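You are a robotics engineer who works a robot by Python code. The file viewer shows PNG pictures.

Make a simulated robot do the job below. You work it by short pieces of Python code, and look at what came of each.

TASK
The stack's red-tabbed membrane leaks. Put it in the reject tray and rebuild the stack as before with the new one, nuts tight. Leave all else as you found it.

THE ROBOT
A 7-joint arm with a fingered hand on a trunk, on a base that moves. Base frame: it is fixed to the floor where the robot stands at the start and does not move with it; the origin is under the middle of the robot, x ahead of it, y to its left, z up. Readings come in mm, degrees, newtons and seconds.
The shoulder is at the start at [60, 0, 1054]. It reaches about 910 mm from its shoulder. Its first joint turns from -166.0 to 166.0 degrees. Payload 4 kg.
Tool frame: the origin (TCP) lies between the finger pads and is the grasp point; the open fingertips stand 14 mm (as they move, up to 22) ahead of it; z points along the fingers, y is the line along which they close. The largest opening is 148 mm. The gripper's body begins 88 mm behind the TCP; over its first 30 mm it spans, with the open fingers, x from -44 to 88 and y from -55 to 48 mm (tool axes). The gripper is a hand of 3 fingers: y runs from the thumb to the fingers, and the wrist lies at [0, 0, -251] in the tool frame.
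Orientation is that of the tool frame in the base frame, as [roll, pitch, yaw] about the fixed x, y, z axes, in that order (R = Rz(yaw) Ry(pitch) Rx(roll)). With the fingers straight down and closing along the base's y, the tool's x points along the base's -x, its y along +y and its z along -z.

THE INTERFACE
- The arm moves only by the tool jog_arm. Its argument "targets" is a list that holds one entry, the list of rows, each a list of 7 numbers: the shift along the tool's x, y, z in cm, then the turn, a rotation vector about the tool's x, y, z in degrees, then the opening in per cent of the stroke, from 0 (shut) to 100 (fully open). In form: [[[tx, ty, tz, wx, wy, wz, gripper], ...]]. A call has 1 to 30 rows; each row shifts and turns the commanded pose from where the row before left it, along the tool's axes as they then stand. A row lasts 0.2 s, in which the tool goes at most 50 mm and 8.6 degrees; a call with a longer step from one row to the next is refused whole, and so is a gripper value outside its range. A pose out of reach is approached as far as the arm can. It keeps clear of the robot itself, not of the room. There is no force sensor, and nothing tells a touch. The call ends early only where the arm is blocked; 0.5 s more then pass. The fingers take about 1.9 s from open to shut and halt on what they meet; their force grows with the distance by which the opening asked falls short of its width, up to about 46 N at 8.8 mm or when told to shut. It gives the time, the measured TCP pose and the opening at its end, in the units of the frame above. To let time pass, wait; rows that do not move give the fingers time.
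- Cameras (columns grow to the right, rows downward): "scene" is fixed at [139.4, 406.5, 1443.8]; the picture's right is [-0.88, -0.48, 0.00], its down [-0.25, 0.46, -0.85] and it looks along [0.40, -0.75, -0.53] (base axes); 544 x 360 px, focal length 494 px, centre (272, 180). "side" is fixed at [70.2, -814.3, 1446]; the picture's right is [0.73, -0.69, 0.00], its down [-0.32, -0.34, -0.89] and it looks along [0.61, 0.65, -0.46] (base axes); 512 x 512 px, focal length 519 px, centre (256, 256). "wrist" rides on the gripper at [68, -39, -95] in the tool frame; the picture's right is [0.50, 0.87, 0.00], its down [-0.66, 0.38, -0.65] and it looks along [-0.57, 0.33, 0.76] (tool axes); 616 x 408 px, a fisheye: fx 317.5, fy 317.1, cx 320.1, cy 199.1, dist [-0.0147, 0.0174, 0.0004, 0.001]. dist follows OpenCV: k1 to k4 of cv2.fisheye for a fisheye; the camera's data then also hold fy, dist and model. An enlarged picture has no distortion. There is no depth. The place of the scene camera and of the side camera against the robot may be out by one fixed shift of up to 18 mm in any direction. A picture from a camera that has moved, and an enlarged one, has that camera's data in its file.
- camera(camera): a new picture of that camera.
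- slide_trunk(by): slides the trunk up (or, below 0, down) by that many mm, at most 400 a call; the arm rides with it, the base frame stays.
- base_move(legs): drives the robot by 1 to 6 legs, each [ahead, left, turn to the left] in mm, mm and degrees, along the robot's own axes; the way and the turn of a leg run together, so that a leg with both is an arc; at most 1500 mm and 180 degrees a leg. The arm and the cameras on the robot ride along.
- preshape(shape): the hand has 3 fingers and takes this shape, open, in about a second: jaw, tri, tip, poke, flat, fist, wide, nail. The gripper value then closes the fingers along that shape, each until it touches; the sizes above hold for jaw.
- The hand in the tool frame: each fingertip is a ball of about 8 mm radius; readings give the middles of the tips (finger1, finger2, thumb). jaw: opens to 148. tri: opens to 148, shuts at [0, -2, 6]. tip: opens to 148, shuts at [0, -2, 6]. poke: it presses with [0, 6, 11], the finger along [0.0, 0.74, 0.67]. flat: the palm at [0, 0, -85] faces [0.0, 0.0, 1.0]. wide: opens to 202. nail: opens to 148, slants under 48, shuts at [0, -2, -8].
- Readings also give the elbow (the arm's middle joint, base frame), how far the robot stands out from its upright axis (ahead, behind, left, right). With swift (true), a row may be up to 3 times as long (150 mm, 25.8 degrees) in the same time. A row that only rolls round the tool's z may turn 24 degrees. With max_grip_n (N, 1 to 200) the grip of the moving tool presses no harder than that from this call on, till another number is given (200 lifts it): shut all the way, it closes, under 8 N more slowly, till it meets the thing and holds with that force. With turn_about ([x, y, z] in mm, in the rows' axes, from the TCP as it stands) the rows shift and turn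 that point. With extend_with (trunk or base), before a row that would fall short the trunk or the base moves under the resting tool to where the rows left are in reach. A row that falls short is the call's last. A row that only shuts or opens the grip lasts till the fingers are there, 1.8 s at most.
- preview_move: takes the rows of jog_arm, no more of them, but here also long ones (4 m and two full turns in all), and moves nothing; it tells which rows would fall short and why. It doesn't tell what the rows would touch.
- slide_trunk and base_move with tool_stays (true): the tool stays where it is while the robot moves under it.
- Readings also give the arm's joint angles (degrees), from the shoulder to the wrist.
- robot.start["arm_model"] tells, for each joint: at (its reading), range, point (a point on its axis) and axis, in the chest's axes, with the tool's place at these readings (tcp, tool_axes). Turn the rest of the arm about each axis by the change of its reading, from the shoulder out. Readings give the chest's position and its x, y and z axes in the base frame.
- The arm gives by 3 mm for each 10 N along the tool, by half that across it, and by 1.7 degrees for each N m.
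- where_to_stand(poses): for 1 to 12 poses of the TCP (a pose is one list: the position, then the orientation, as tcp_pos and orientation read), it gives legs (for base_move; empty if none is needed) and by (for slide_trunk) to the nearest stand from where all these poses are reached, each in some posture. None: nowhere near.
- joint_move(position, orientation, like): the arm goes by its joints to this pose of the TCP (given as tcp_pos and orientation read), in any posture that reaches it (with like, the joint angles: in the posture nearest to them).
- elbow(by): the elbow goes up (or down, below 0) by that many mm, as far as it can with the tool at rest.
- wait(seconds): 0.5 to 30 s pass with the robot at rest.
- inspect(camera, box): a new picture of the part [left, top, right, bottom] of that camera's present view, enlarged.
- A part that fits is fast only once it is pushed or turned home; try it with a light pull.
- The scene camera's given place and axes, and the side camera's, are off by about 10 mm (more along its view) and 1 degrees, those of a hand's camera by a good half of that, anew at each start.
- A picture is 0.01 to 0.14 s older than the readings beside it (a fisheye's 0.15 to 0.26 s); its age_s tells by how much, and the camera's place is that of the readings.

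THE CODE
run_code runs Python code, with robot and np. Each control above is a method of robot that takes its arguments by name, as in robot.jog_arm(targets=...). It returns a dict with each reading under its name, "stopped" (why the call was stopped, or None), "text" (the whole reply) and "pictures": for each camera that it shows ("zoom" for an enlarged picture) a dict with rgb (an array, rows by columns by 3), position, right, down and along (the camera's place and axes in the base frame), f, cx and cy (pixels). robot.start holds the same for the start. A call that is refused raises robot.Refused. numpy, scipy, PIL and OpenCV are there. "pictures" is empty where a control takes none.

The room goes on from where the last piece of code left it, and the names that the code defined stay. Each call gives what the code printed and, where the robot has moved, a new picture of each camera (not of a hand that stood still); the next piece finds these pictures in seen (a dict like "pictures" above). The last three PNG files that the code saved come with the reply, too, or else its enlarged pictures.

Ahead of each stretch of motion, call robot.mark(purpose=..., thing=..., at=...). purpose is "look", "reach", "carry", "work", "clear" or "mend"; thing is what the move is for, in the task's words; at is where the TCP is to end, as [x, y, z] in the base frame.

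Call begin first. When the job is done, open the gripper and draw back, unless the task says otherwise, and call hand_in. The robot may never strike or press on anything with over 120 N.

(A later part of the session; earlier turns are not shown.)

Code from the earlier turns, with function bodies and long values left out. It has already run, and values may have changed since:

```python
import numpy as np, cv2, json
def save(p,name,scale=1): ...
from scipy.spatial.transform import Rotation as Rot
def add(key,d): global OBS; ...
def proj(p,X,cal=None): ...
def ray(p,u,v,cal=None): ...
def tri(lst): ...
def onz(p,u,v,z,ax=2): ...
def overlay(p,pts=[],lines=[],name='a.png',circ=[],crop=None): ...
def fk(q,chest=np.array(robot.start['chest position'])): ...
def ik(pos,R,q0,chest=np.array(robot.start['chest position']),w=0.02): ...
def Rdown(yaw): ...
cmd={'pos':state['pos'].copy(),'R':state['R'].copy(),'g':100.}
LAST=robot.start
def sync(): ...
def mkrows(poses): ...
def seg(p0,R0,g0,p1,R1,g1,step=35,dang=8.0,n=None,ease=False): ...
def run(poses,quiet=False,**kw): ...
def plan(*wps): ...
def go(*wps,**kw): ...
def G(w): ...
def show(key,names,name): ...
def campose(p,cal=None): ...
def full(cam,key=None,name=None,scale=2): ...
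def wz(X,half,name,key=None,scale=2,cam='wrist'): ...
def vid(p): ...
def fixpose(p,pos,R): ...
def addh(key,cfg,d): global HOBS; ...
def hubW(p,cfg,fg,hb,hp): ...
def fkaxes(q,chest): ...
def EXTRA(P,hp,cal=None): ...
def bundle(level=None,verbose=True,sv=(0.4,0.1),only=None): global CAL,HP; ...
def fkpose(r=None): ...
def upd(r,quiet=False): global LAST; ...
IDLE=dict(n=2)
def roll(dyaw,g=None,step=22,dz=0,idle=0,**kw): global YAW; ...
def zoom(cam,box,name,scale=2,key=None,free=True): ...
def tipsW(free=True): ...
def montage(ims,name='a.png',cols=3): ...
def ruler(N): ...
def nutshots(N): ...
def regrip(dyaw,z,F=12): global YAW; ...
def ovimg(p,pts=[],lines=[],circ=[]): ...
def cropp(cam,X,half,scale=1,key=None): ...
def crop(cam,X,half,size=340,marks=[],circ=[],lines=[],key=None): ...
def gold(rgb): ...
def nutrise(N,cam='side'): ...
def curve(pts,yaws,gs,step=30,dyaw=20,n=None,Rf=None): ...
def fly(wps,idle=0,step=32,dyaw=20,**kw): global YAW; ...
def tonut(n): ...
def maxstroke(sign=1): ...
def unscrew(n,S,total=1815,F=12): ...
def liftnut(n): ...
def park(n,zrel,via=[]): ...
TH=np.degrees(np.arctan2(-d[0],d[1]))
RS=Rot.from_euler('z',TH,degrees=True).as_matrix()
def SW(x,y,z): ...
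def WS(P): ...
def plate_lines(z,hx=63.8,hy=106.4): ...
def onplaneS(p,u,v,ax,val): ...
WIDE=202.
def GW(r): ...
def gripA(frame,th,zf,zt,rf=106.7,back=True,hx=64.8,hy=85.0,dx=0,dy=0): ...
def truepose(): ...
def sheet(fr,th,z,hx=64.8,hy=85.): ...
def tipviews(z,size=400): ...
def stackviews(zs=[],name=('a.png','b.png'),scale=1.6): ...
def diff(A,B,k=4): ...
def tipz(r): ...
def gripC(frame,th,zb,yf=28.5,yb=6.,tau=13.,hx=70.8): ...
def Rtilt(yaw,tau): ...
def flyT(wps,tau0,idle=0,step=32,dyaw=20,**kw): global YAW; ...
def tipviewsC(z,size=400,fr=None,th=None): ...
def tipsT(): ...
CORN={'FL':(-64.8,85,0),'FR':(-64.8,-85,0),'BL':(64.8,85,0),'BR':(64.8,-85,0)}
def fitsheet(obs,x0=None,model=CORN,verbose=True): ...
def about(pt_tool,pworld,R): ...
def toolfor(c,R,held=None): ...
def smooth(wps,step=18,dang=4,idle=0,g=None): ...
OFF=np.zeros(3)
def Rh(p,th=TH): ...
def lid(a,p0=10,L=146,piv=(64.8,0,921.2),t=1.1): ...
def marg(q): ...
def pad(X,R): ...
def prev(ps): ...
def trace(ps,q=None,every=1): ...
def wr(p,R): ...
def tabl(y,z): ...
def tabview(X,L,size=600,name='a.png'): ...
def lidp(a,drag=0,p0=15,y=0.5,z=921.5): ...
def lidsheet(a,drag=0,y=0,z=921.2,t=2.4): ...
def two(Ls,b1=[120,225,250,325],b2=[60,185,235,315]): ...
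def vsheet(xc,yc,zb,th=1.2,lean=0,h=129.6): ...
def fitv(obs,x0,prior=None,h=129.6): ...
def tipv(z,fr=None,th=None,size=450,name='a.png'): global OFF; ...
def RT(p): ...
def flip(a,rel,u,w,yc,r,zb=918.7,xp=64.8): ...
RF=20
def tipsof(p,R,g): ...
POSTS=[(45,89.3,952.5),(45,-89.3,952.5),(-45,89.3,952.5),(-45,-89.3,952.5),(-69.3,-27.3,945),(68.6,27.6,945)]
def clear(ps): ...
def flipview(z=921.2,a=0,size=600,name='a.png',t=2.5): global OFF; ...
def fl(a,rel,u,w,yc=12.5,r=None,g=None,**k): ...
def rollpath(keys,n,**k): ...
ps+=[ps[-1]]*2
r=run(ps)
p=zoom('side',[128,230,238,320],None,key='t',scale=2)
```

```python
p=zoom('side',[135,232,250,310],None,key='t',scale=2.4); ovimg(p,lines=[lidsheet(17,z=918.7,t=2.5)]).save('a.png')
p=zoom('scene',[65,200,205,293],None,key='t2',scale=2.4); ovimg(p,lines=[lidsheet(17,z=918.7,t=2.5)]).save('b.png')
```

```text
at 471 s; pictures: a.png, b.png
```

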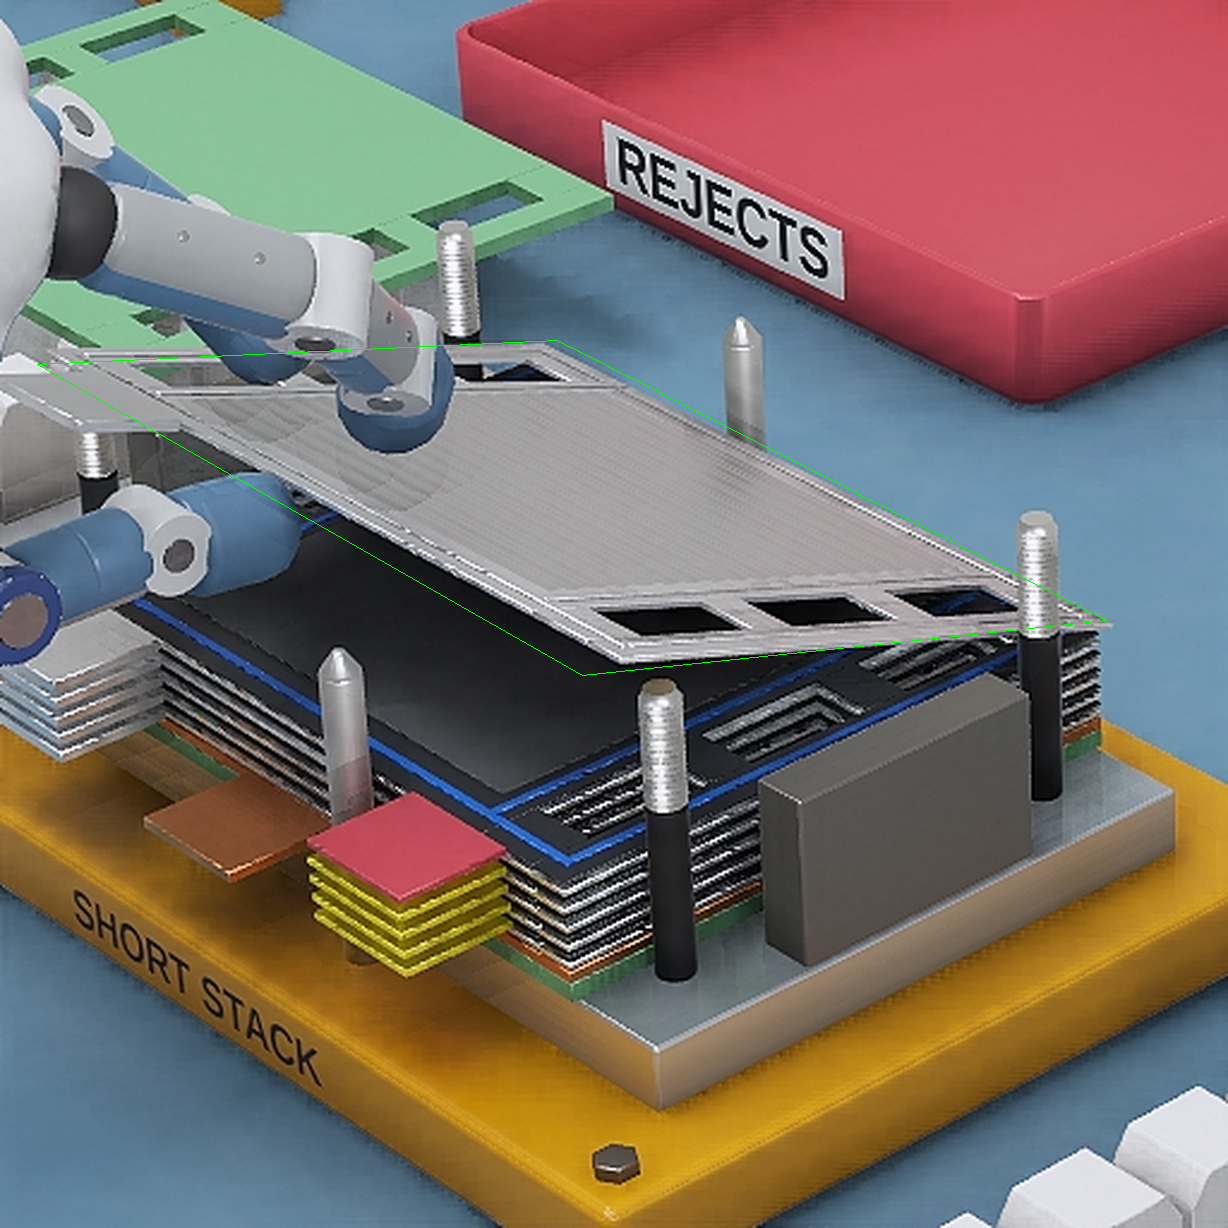

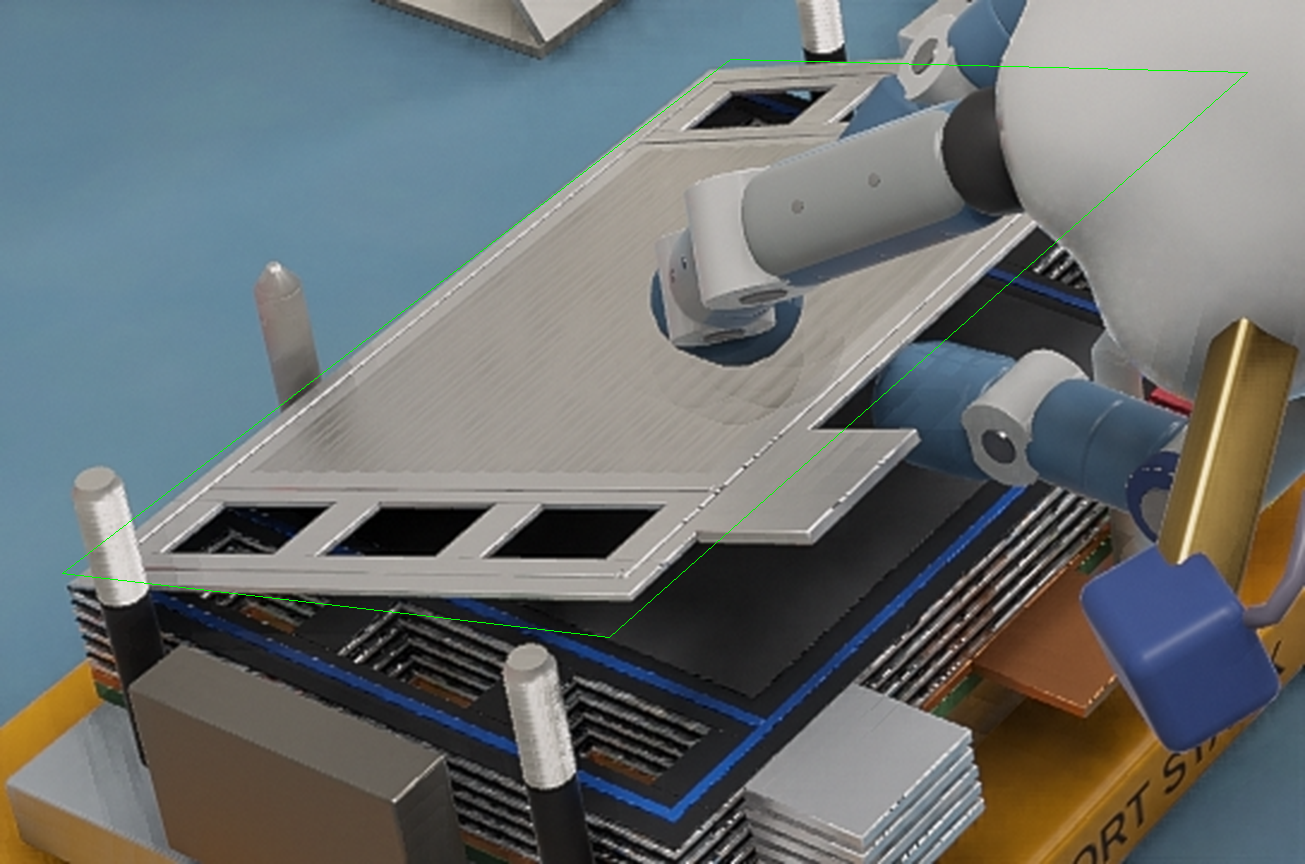

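```python
c,Rs=fitsheet([('t','FR',620,660),('t','BR',1112,625),('t','BL',545,344),('t2','FL',632,593),('t2','BR',720,69),('t2','BL',76,580)],x0=SW(0,0,940))
def insheet(c,Rs): 
    for t in tipsT(): print(np.round(Rs.T@(t-c),1),end=' ')
    print()
    for n in CORN: print(n,np.round(WS(c+Rs@np.array(CORN[n],float)),1),end=' ')
    print()
insheet(c,Rs)
```

```text
centre [613.  -46.3 941.7] in stack frame [  4.2  -2.1 941.7] rot [ 0.57 19.66  2.2 ] rms 1.2
[-54.4  32.1  20.1] [-56.3  -1.8  19.7] [-64.3  16.4  -9.1] 
FL [-59.8  80.3 964.9] FR [-53.7 -89.5 962.1] BL [ 62.1  85.4 921.3] BR [ 68.3 -84.4 918.5]
at 471 s; pictures: none, as the robot has not moved
```

```python
E=truepose()-cmd['pos']
T0=tipsT()[2]; T1=flip(26.5,0,8.5,-7.5,15,0)[0]+RT(26.5)@[0,0,6.]; print(WS(T0),WS(T1))
ps=[]
for f in np.linspace(0,1,7)[1:]:
    r_=20+(14.5-20)*f; R=RT(37-0.5*f); ps.append((T0+(T1-T0)*f-R@[0,-r_,6.]-E,R,GW(r_)))
r=run(ps+[ps[-1]]*2); print(r['fingertips']); flipview(a=26.5)
p=zoom('side',[128,220,248,320],None,key='t',scale=2); ovimg(p,lines=[lidsheet(26.5,z=918.7,t=2.5)]).save('b.png')
```

```text
[-59.92  11.8  954.97] [-46.92  15.   966.02]
t 473.2 cmd [562.2 -28.8 983. ] err [-1.2 -1.2 -0.3] [ 0.2 -0.3 -0.3] fkerr [-0.5  0.4  1.4] w 15.7 r [ 6.4  7.  11.1] z [1.1 1.1 2.6] q [86.5, 53.0, 65.9, 136.0, 15.7, -27.7, -68.8] 
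[[5.2, 3.7, 1.1], [-6.2, 3.3, 1.1], [-0.2, -11.1, 2.6]]
off [-0.6 -0.5  0.8] [array([-43.8,  21.1, 986.1]), array([-44.1,   9.7, 985.8]), array([-51.3,  15.7, 973.3])]
at 473 s; pictures: scene, wrist, side, a.png, b.png
```

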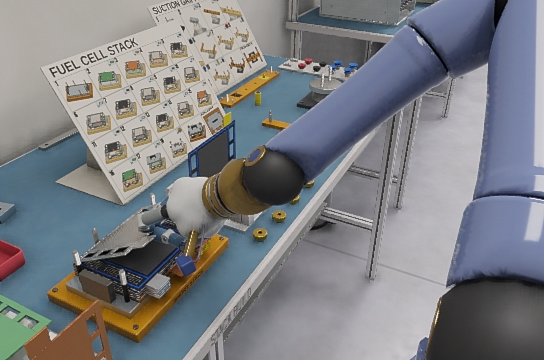

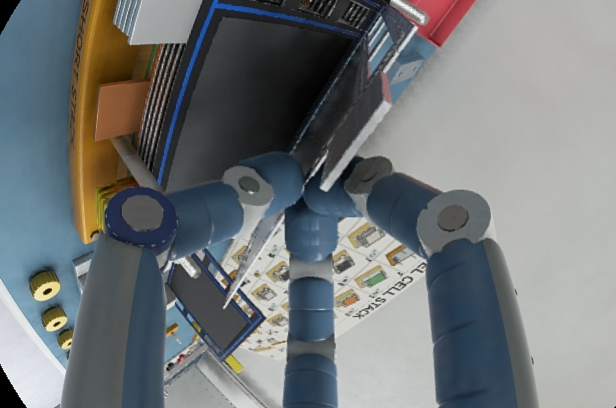

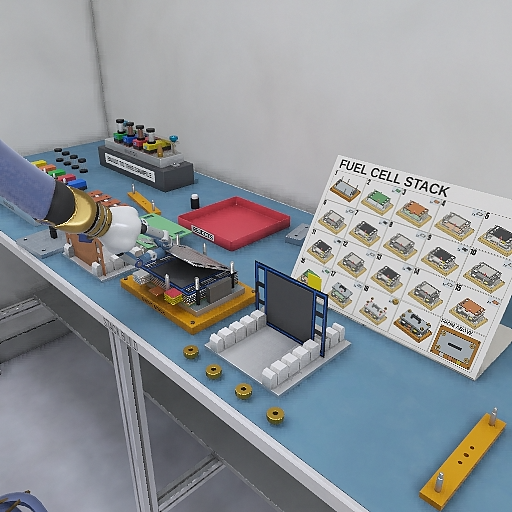

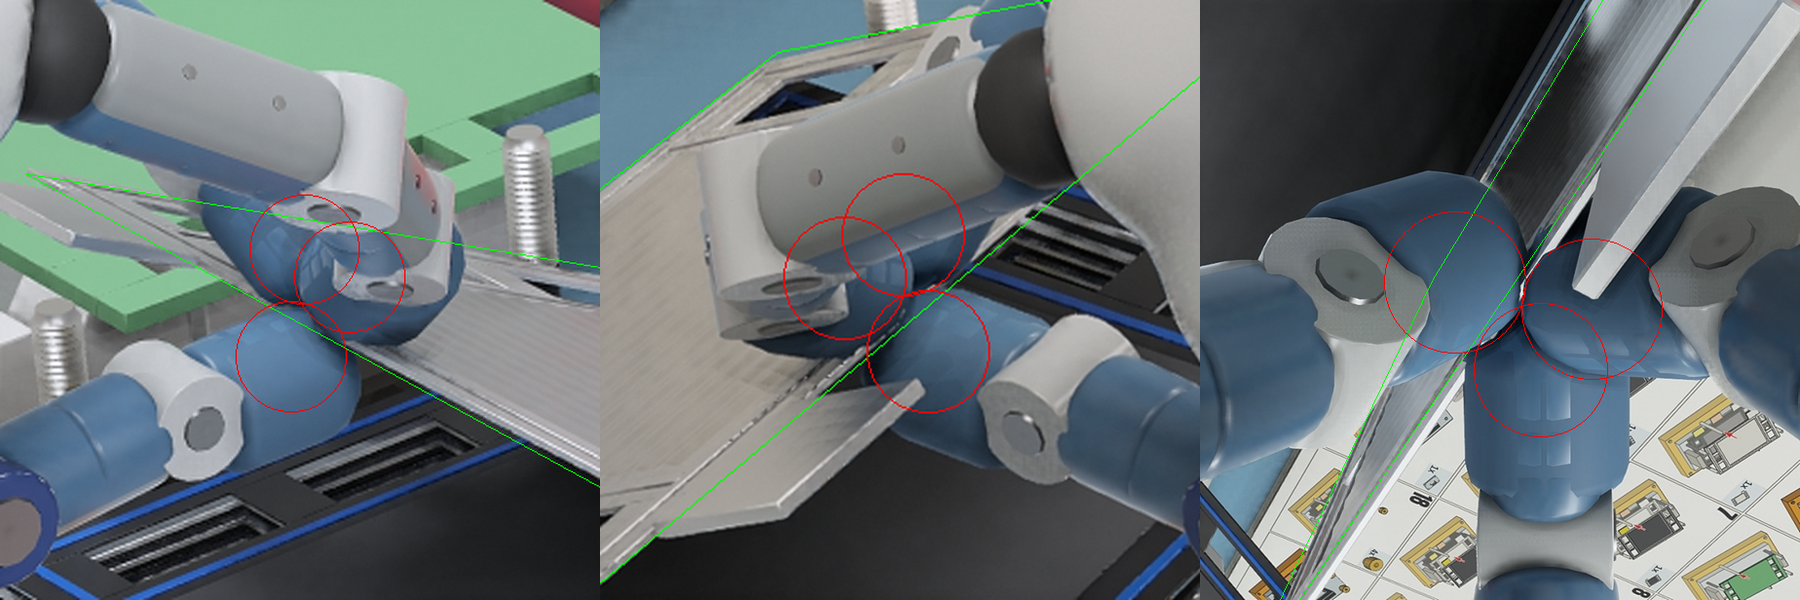

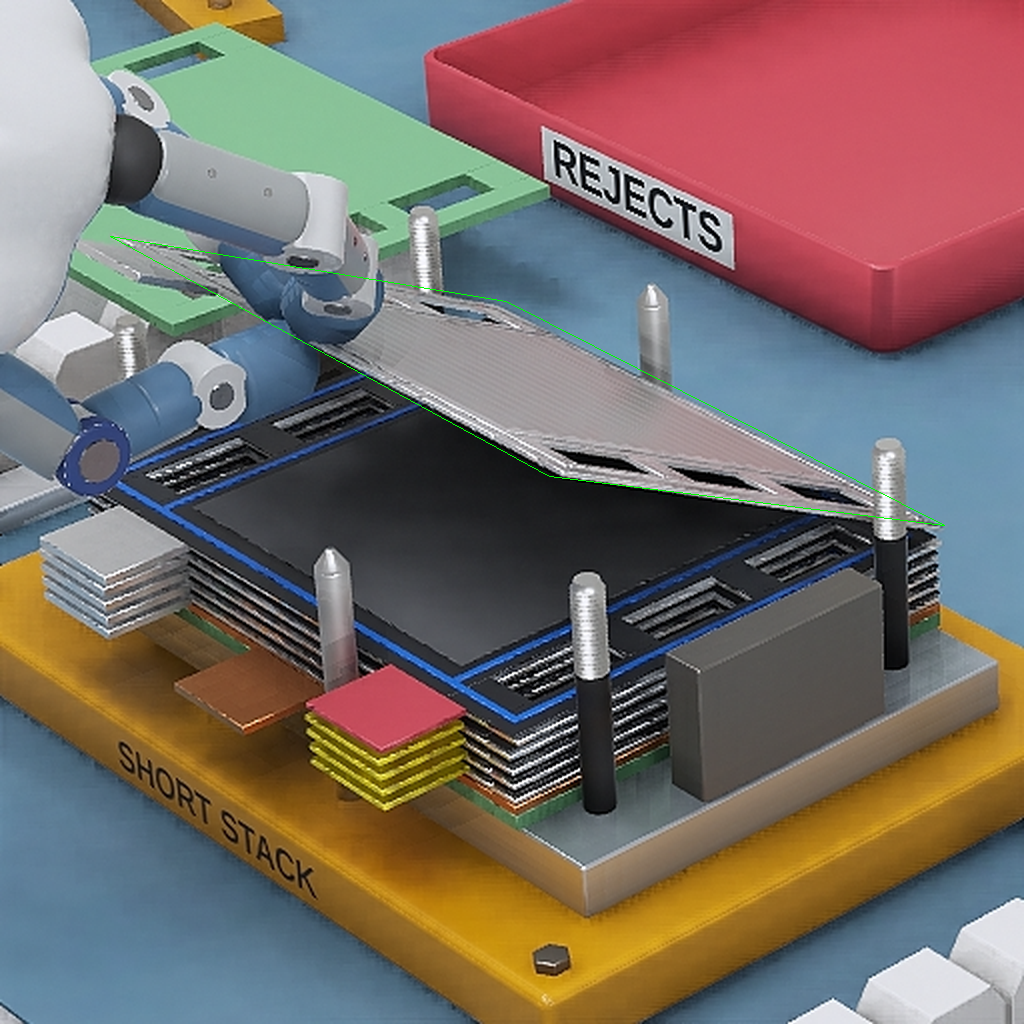

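```python
r=go(dict(g=GW(18.5),n=1),dict(n=3)); print(r['fingertips']); flipview(a=24)
p=zoom('side',[135,225,250,310],None,key='t',scale=2.4); ovimg(p,lines=[lidsheet(24,z=918.7,t=2.5)]).save('b.png')
p=zoom('scene',[65,195,205,293],None,key='t2',scale=2.4); ovimg(p,lines=[lidsheet(24,z=918.7,t=2.5)]).save('c.png')
```

```text
t 474.6 cmd [562.2 -28.8 983. ] err [ 2.6  0.1 -1.1] [ 0.2 -0.1 -0.3] fkerr [ 2.5  0.4 -0.2] w 20.1 r [ 8.6  8.9 13. ] z [2.2 2.9 2.6] q [86.1, 53.2, 65.7, 135.8, 15.7, -27.8, -68.9] 
[[7.5, 4.3, 2.2], [-7.5, 4.7, 2.9], [0.2, -13.0, 2.6]]
off [ 2.  -0.6 -0.6] [array([-39.9,  23.1, 984.6]), array([-39.2,   8.1, 984.4]), array([-49.9,  16. , 970.4])]
at 475 s; pictures: scene, wrist, side, a.png, b.png, c.png
```

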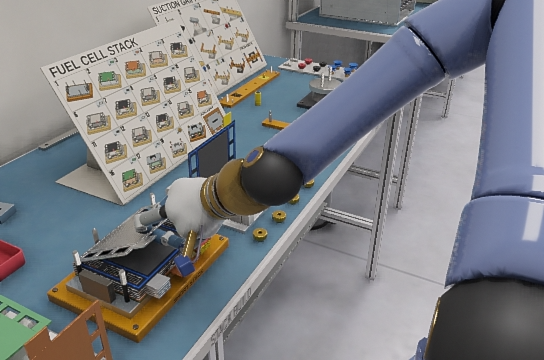

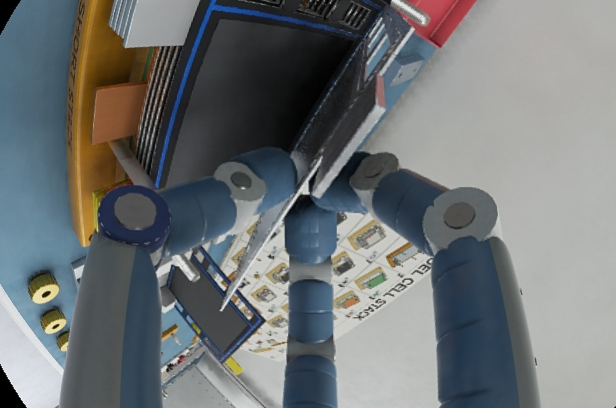

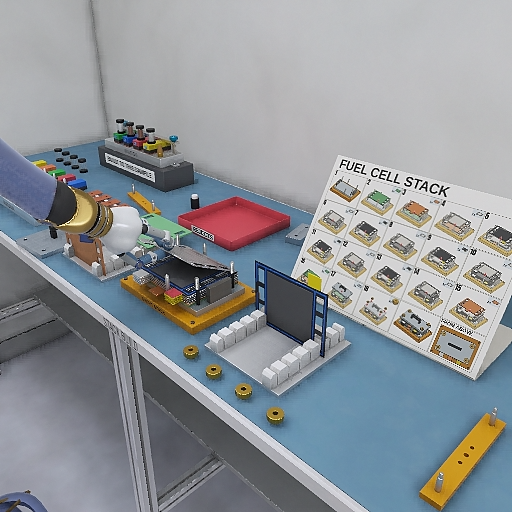

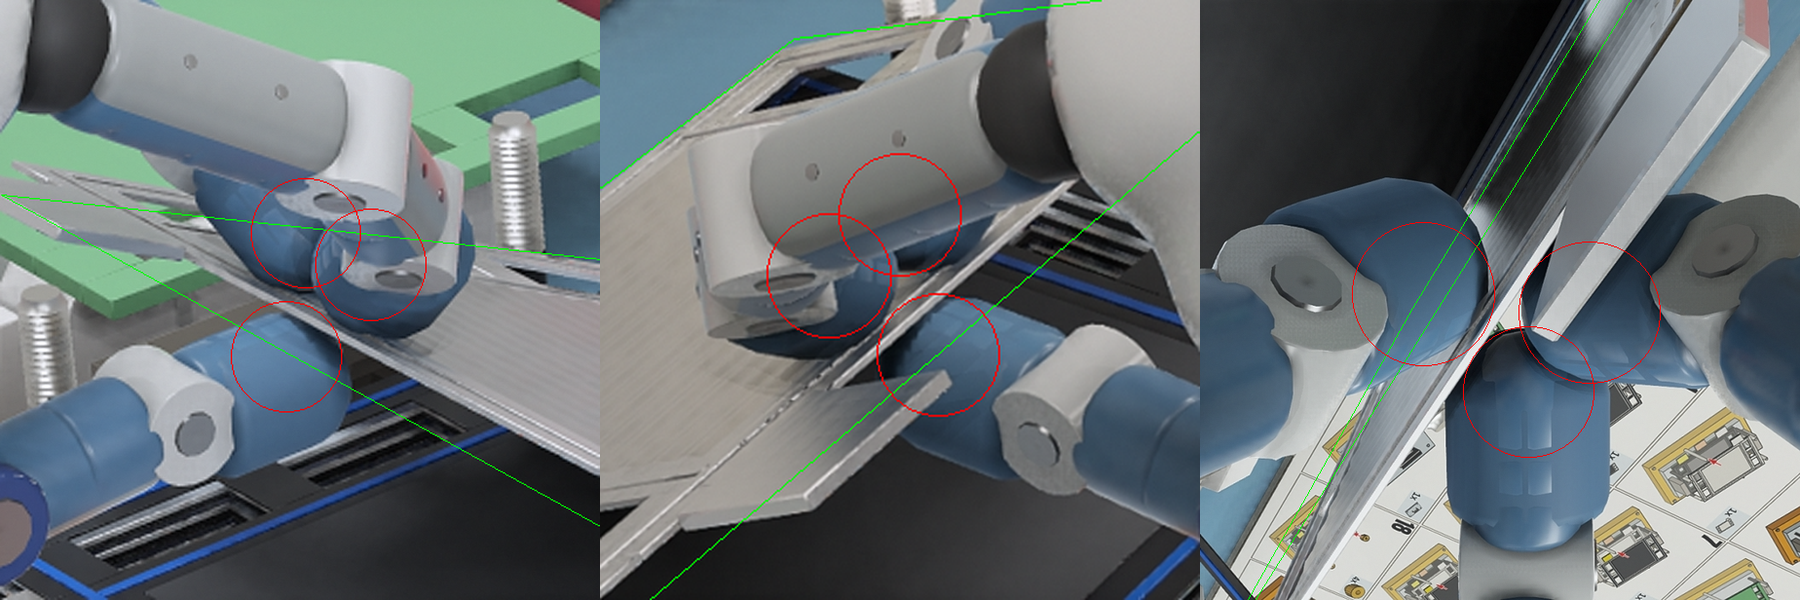

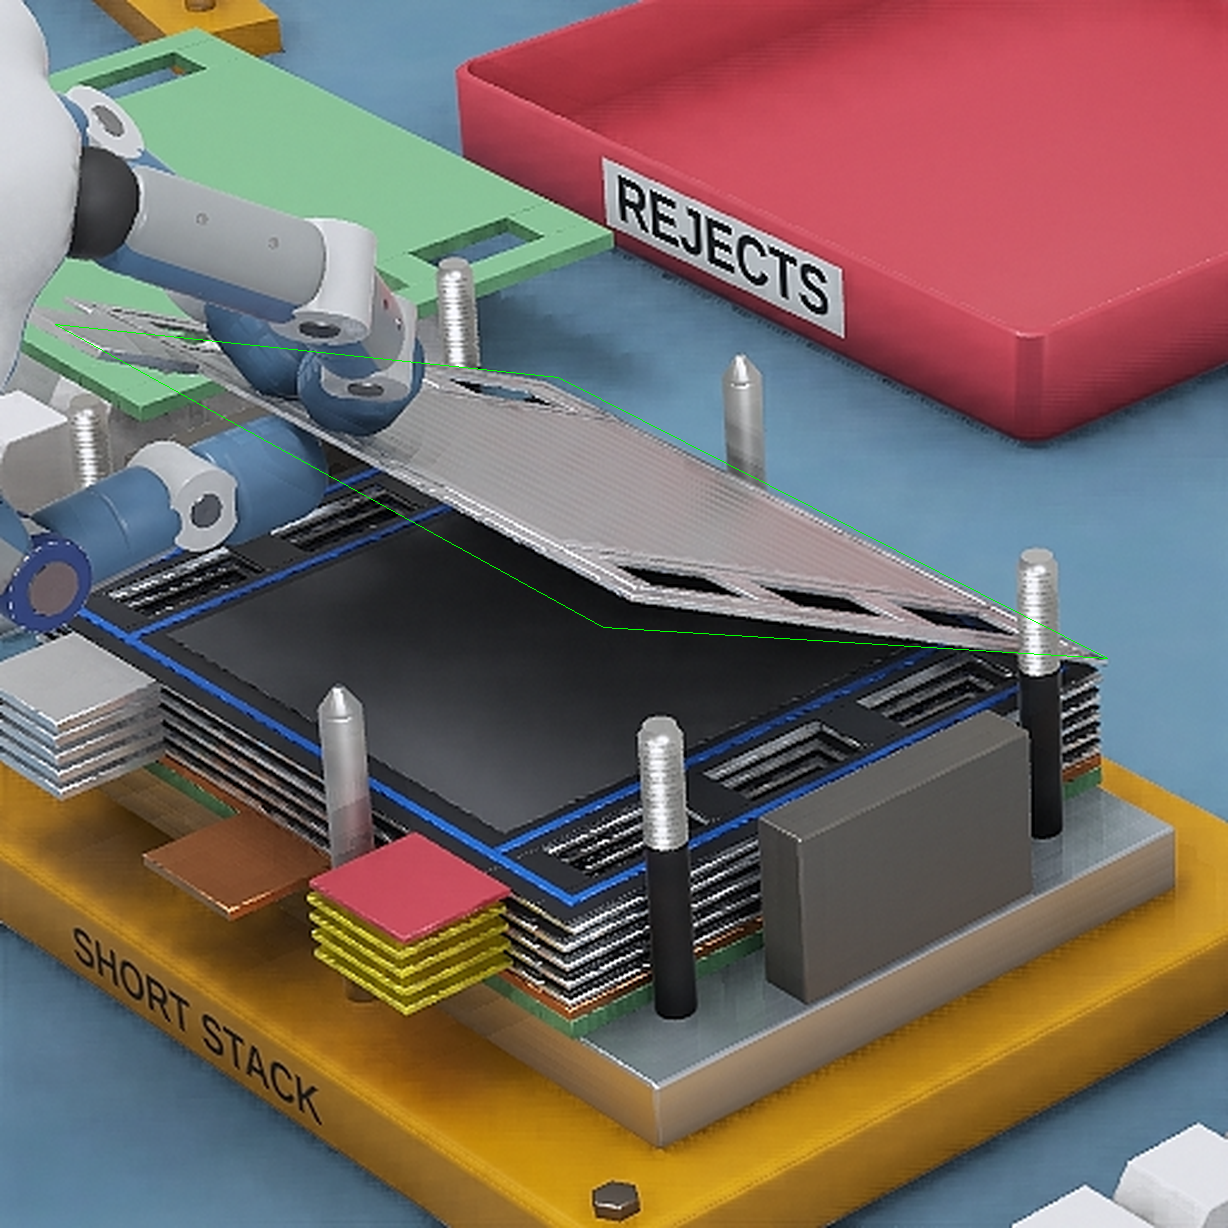

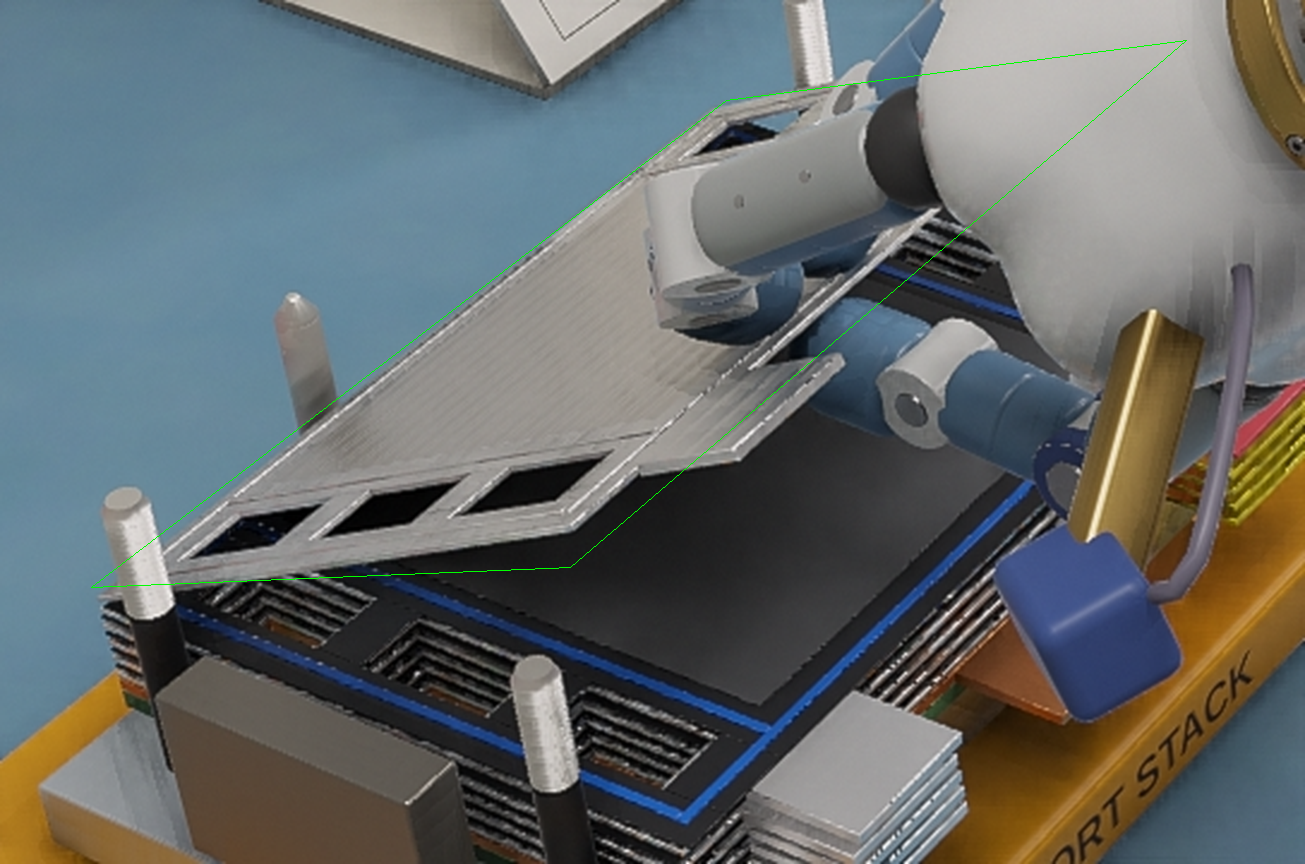

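```python
c,Rs=fitsheet([('t','FR',633,598),('t','BR',1108,661),('t','FL',66,300),('t2','FL',570,526),('t2','BR',724,106),('t2','BL',100,595)],x0=SW(0,0,945))
insheet(c,Rs); print(LAST['text'])
```

```text
centre [616.5 -45.4 949.6] in stack frame [  7.8  -1.2 949.6] rot [ 0.04 27.29  1.18] rms 1.7
[-57.9  25.5   9.4] [-57.5  10.5   9.5] [-60.5  18.4  -7.9] 
FL [-51.4  82.5 979.7] FR [-48.1 -87.5 978.8] BL [ 63.7  85.1 920.3] BR [ 67.1 -84.9 919.4] 
clock: 474.6
tcp_pos: [564.8, -28.7, 981.9]
orientation: [126.4, -0.2, 90.6]
gripper_width: 20.1
shape: wide
fingertips: [[7.5, 4.3, 2.2], [-7.5, 4.7, 2.9], [0.2, -13.0, 2.6]]
joint angles: [86.1, 53.2, 65.7, 135.8, 15.7, -27.8, -68.9]
elbow: [141.4, -150.2, 1335.7]
joints allow a turn about the tool's z of: [320.0, -280.0]
trunk travel left (down, up): [-583.0, 7.0]
robot x, y, heading: [23.2, 127.5, -0.2]
stands out: [552.0, 315.0, 314.0, 357.0]
chest position: [29.2, 125.8, 1148.4]
chest axes: [[1.0, -0.0013, 0.0], [0.0013, 1.0, 0.0], [0.0, 0.0, 1.0]]
at 475 s; pictures: none, as the robot has not moved
```

```python
d=Rs[:,0]
r=go(dict(g=GW(20.5),n=1),dict(p=cmd['pos']+d*4.5,n=3),dict(n=2)); print(r['fingertips']); insheet(c,Rs)
r=go(dict(g=0,n=1),IDLE,max_grip_n=15); print(r['fingertips']); flipview(a=27.3)
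p=zoom('side',[135,225,250,310],None,key='t',scale=2.4); ovimg(p,lines=[lidsheet(27.3,z=918.7,t=2.5)]).save('b.png')
p=zoom('scene',[65,195,205,293],None,key='t2',scale=2.4); ovimg(p,lines=[lidsheet(27.3,z=918.7,t=2.5)]).save('c.png')
```

```text
t 476.4 cmd [566.2 -28.6 980.9] err [ 1.7 -0.4 -0.2] [ 0.2 -0.1 -0.3] fkerr [ 2.3 -0.2 -0.1] w 23.6 r [11.5 11.  15.1] z [2.4 1.7 2.9] q [85.3, 53.6, 65.2, 135.1, 15.6, -27.9, -68.9] 
[[9.5, 6.5, 2.4], [-9.2, 6.1, 1.7], [-0.7, -15.1, 2.9]]
[-53.   27.8  10.9] [-54.1   9.1  10.4] [-56.1  17.9 -10.7] 
FL [-51.4  82.5 979.7] FR [-48.1 -87.5 978.8] BL [ 63.7  85.1 920.3] BR [ 67.1 -84.9 919.4] 
t 478.1 cmd [566.2 -28.6 980.9] err [ 1.9 -0.3 -0.1] [ 0.2 -0.1 -0.3] fkerr [ 2.5  0.1 -0.2] w 1.3 r [ 6.6  6.7 10.1] z [5.2 5.8 5.7] q [85.3, 53.7, 65.2, 135.1, 15.5, -27.9, -68.9] 
[[5.2, 4.1, 5.2], [-5.4, 4.0, 5.8], [0.1, -10.1, 5.7]]
off [ 1.8 -0.2 -1.1] [array([-33.8,  21.4, 980. ]), array([-33.4,  10.8, 979.6]), array([-41.9,  16.4, 968.3])]
at 478 s; pictures: scene, wrist, side, a.png, b.png, c.png
```

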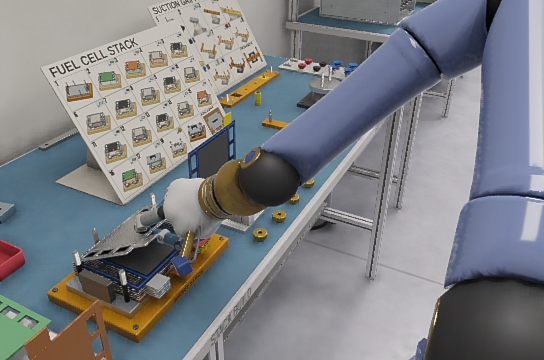

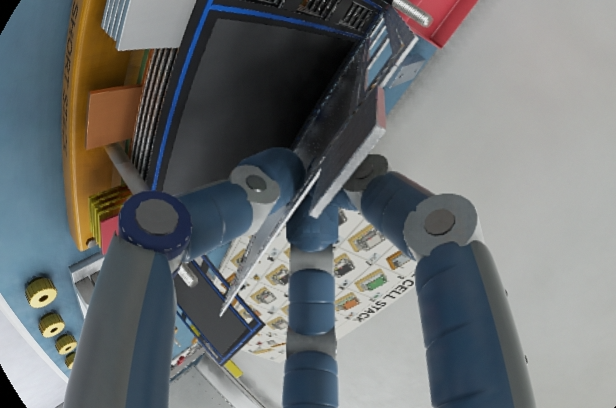

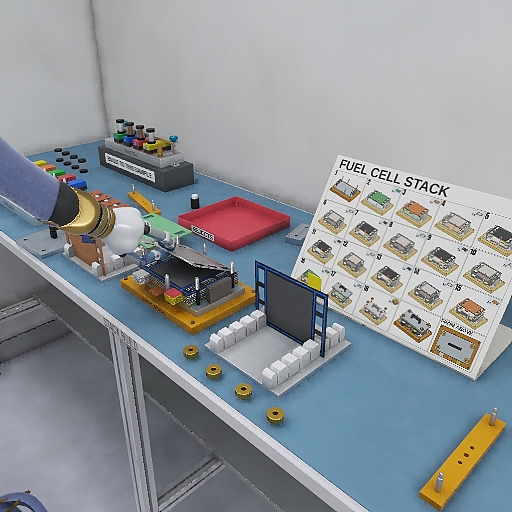

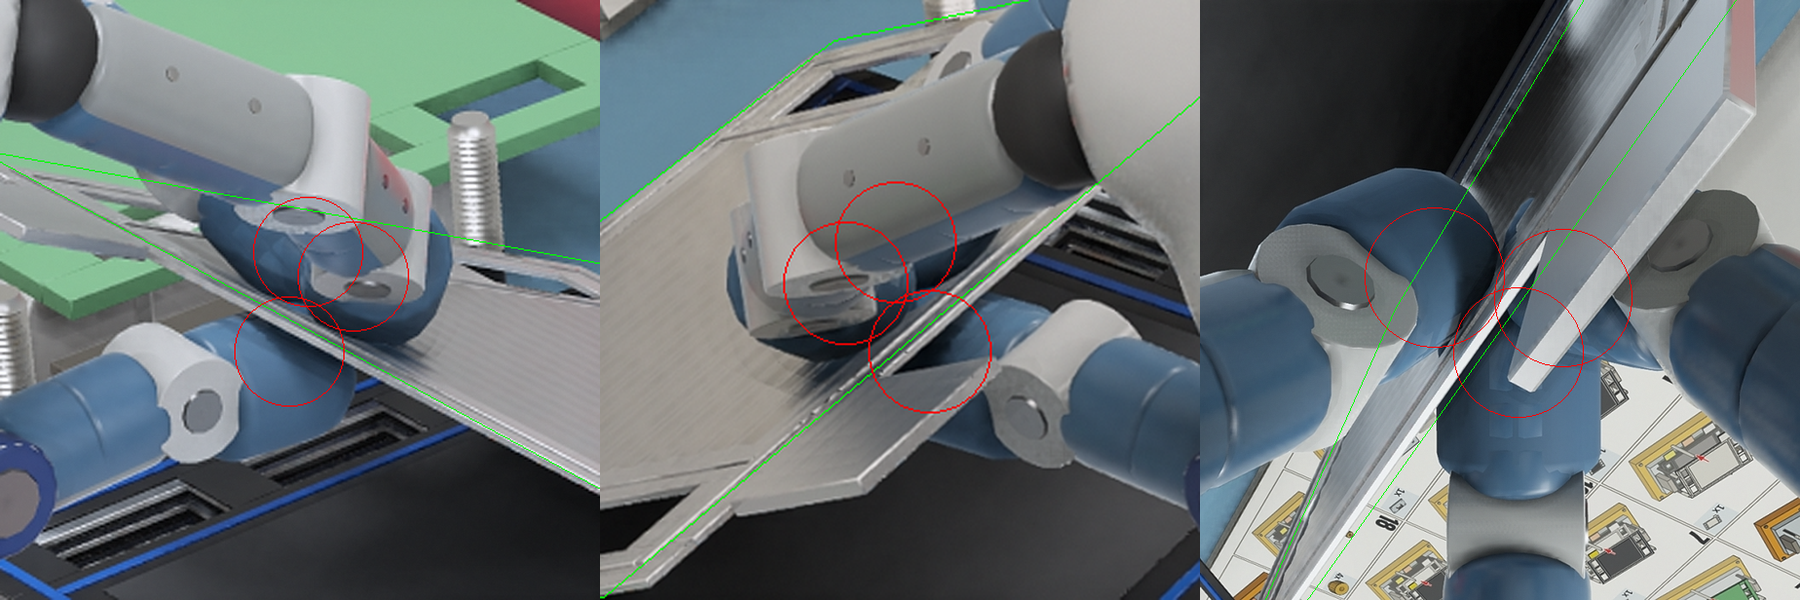

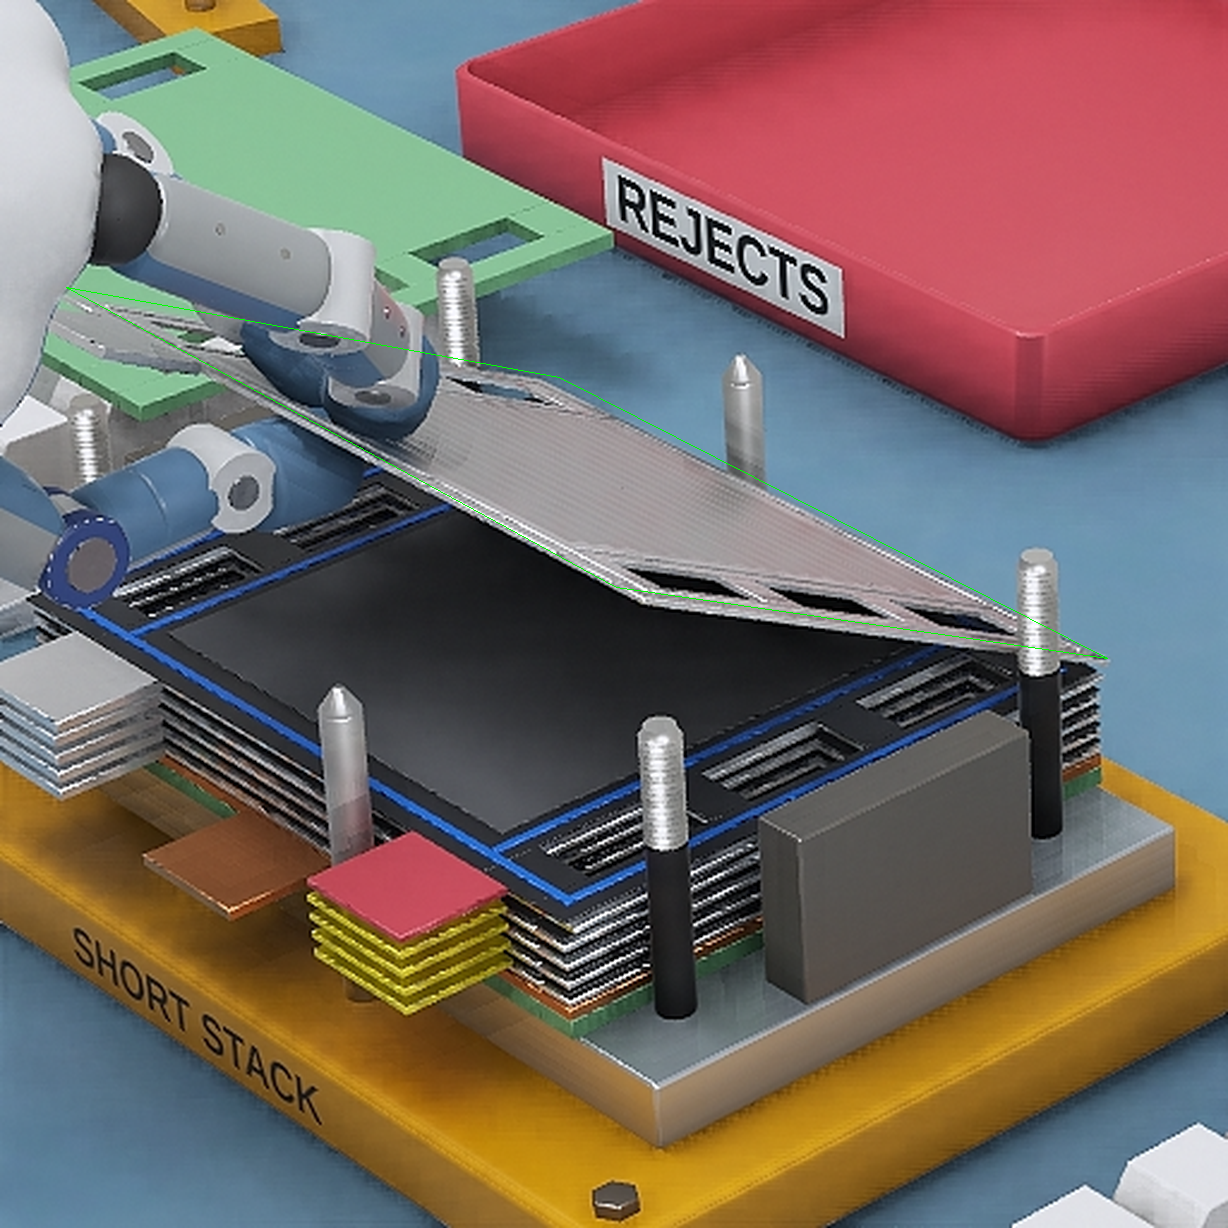

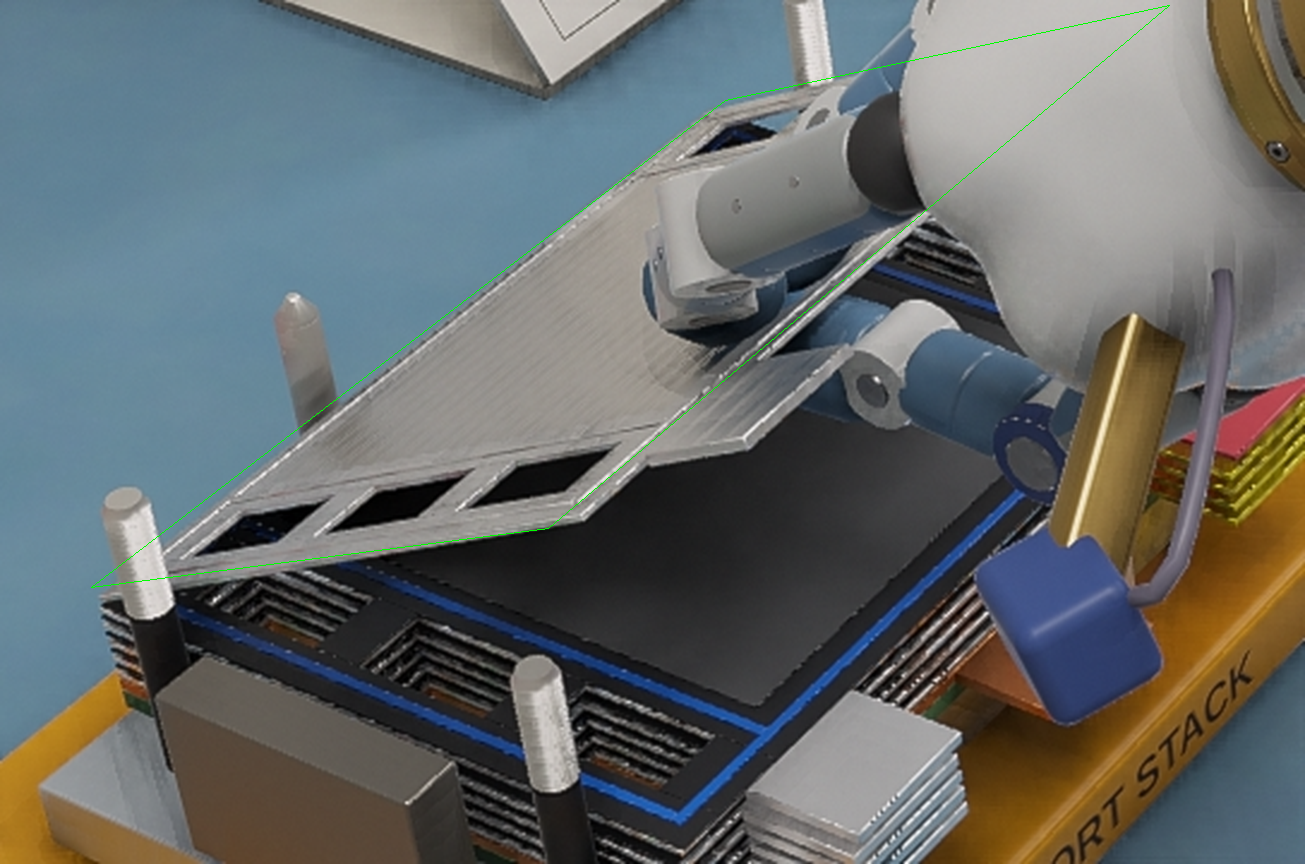

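```python
c,Rs=fitsheet([('t','FR',650,603),('t','BR',1110,661),('t2','FL',583,518),('t2','BR',722,107),('t2','BL',100,595)],x0=SW(0,0,945))
insheet(c,Rs)
PADT=np.array([0,-3,5.6]); E=truepose()-cmd['pos']
pin=Rs.T@(cmd['pos']+E+cmd['R']@PADT-c); print('pinch in sheet',pin)
Rrel=Rs.T@cmd['R']; print(np.round(np.degrees(Rot.from_matrix(Rrel@(RS.T@RT(0)).T).as_rotvec()),1))
def sheetR(a,psi=0): return RS@Rot.from_euler('z',psi,degrees=True).as_matrix()@Rot.from_euler('y',a,degrees=True).as_matrix()
def holdpose(a,rel,pin,xp=64.8,yp=0,zb=918.7,t=2.5,psi=0,psirel=0,Rf=RT,padt=PADT):
    """sheet hinged on its back bottom edge at (xp,yp,zb); returns the TCP pose"""
    R_=sheetR(a,psi); X=SW(xp,yp,zb)+R_@(np.array([pin[0]-64.8,pin[1],t/2]))
    R=R_@Rot.from_euler('z',psirel,degrees=True).as_matrix()@RS.T@Rf(rel)
    return X-R@padt,R
print(holdpose(27,9.5,pin,xp=64.5,psi=2,psirel=-2)[0]-E,cmd['pos'])
```

```text
centre [616.6 -46.1 949.7] in stack frame [  7.9  -1.9 949.7] rot [ 0.41 27.34  2.16] rms 3.4
[-50.   25.2   7.8] [-49.9  14.6   7.5] [-51.9  20.3  -6.3] 
FL [-52.6  80.6 980.8] FR [-46.7 -89.3 978.1] BL [ 62.4  85.5 921.3] BR [ 68.3 -84.4 918.7] 
pinch in sheet [-50.94  20.11   0.7 ]
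[ 0.3  9.2 -2.2]
[565.19 -28.26 979.24] [566.16 -28.6  980.95]
at 478 s; pictures: none, as the robot has not moved
```

```python
robot.mark(purpose='carry',thing='bipolar plate over the red membrane',at=[595,234.5,989])
D0=cmd['pos']-holdpose(27.3,9.2,pin,xp=64.5,psi=2.2,psirel=-2.2)[0]; print(D0)
ps=[]
for a in (28.5,31,34.5,38.5,43,48,53,58,63,68,73,78,83,87,90):
    f=(a-27.3)/62.7; p_,R_=holdpose(a,9.2*(1-f),pin,xp=64.5-11*f,psi=2.2*max(0,1-f*3),psirel=-2.2); ps.append((p_+D0*(1-f),R_,0))
p9,R9=ps[-1][:2]
ps+=[(p9+[-d*0.1,0,d],R9,0) for d in (6,18,32,44)]
print(prev(ps))
r=run(ps+[ps[-1]]*2); print(r['fingertips'],np.round(truepose()-cmd['pos'],1))
Ls=[vsheet(cmd['pos'][0]-4.2,cmd['pos'][1]-20,cmd['pos'][2]-121.3,th=TH)]
two(Ls,[140,180,280,320],[30,110,250,300])
```

```text
[-1.1   0.15  2.31]
every row is in reach
fingertips at the last pose, as now bent (base frame): [[667.0, -19.0, 1078.0], [667.0, -29.0, 1078.0], [653.0, -25.0, 1077.0]]
t 482.4 cmd [ 661.7  -23.1 1084. ] err [ 1.9 -0.3 -0.7] [-0.1 -0.3 -0.3] fkerr [ 2.2 -1.1  0.7] w 1.4 r [5.6 6.6 8.4] z [4.8 5.  5. ] q [3.6, 46.8, -21.6, 55.2, 13.7, 79.3, -21.7] 
[[4.8, 2.9, 4.8], [-6.2, 2.4, 5.0], [0.1, -8.4, 5.0]] [ 1.9 -1.2 -0.2]
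at 482 s; pictures: scene, wrist, side, a.png, b.png
```

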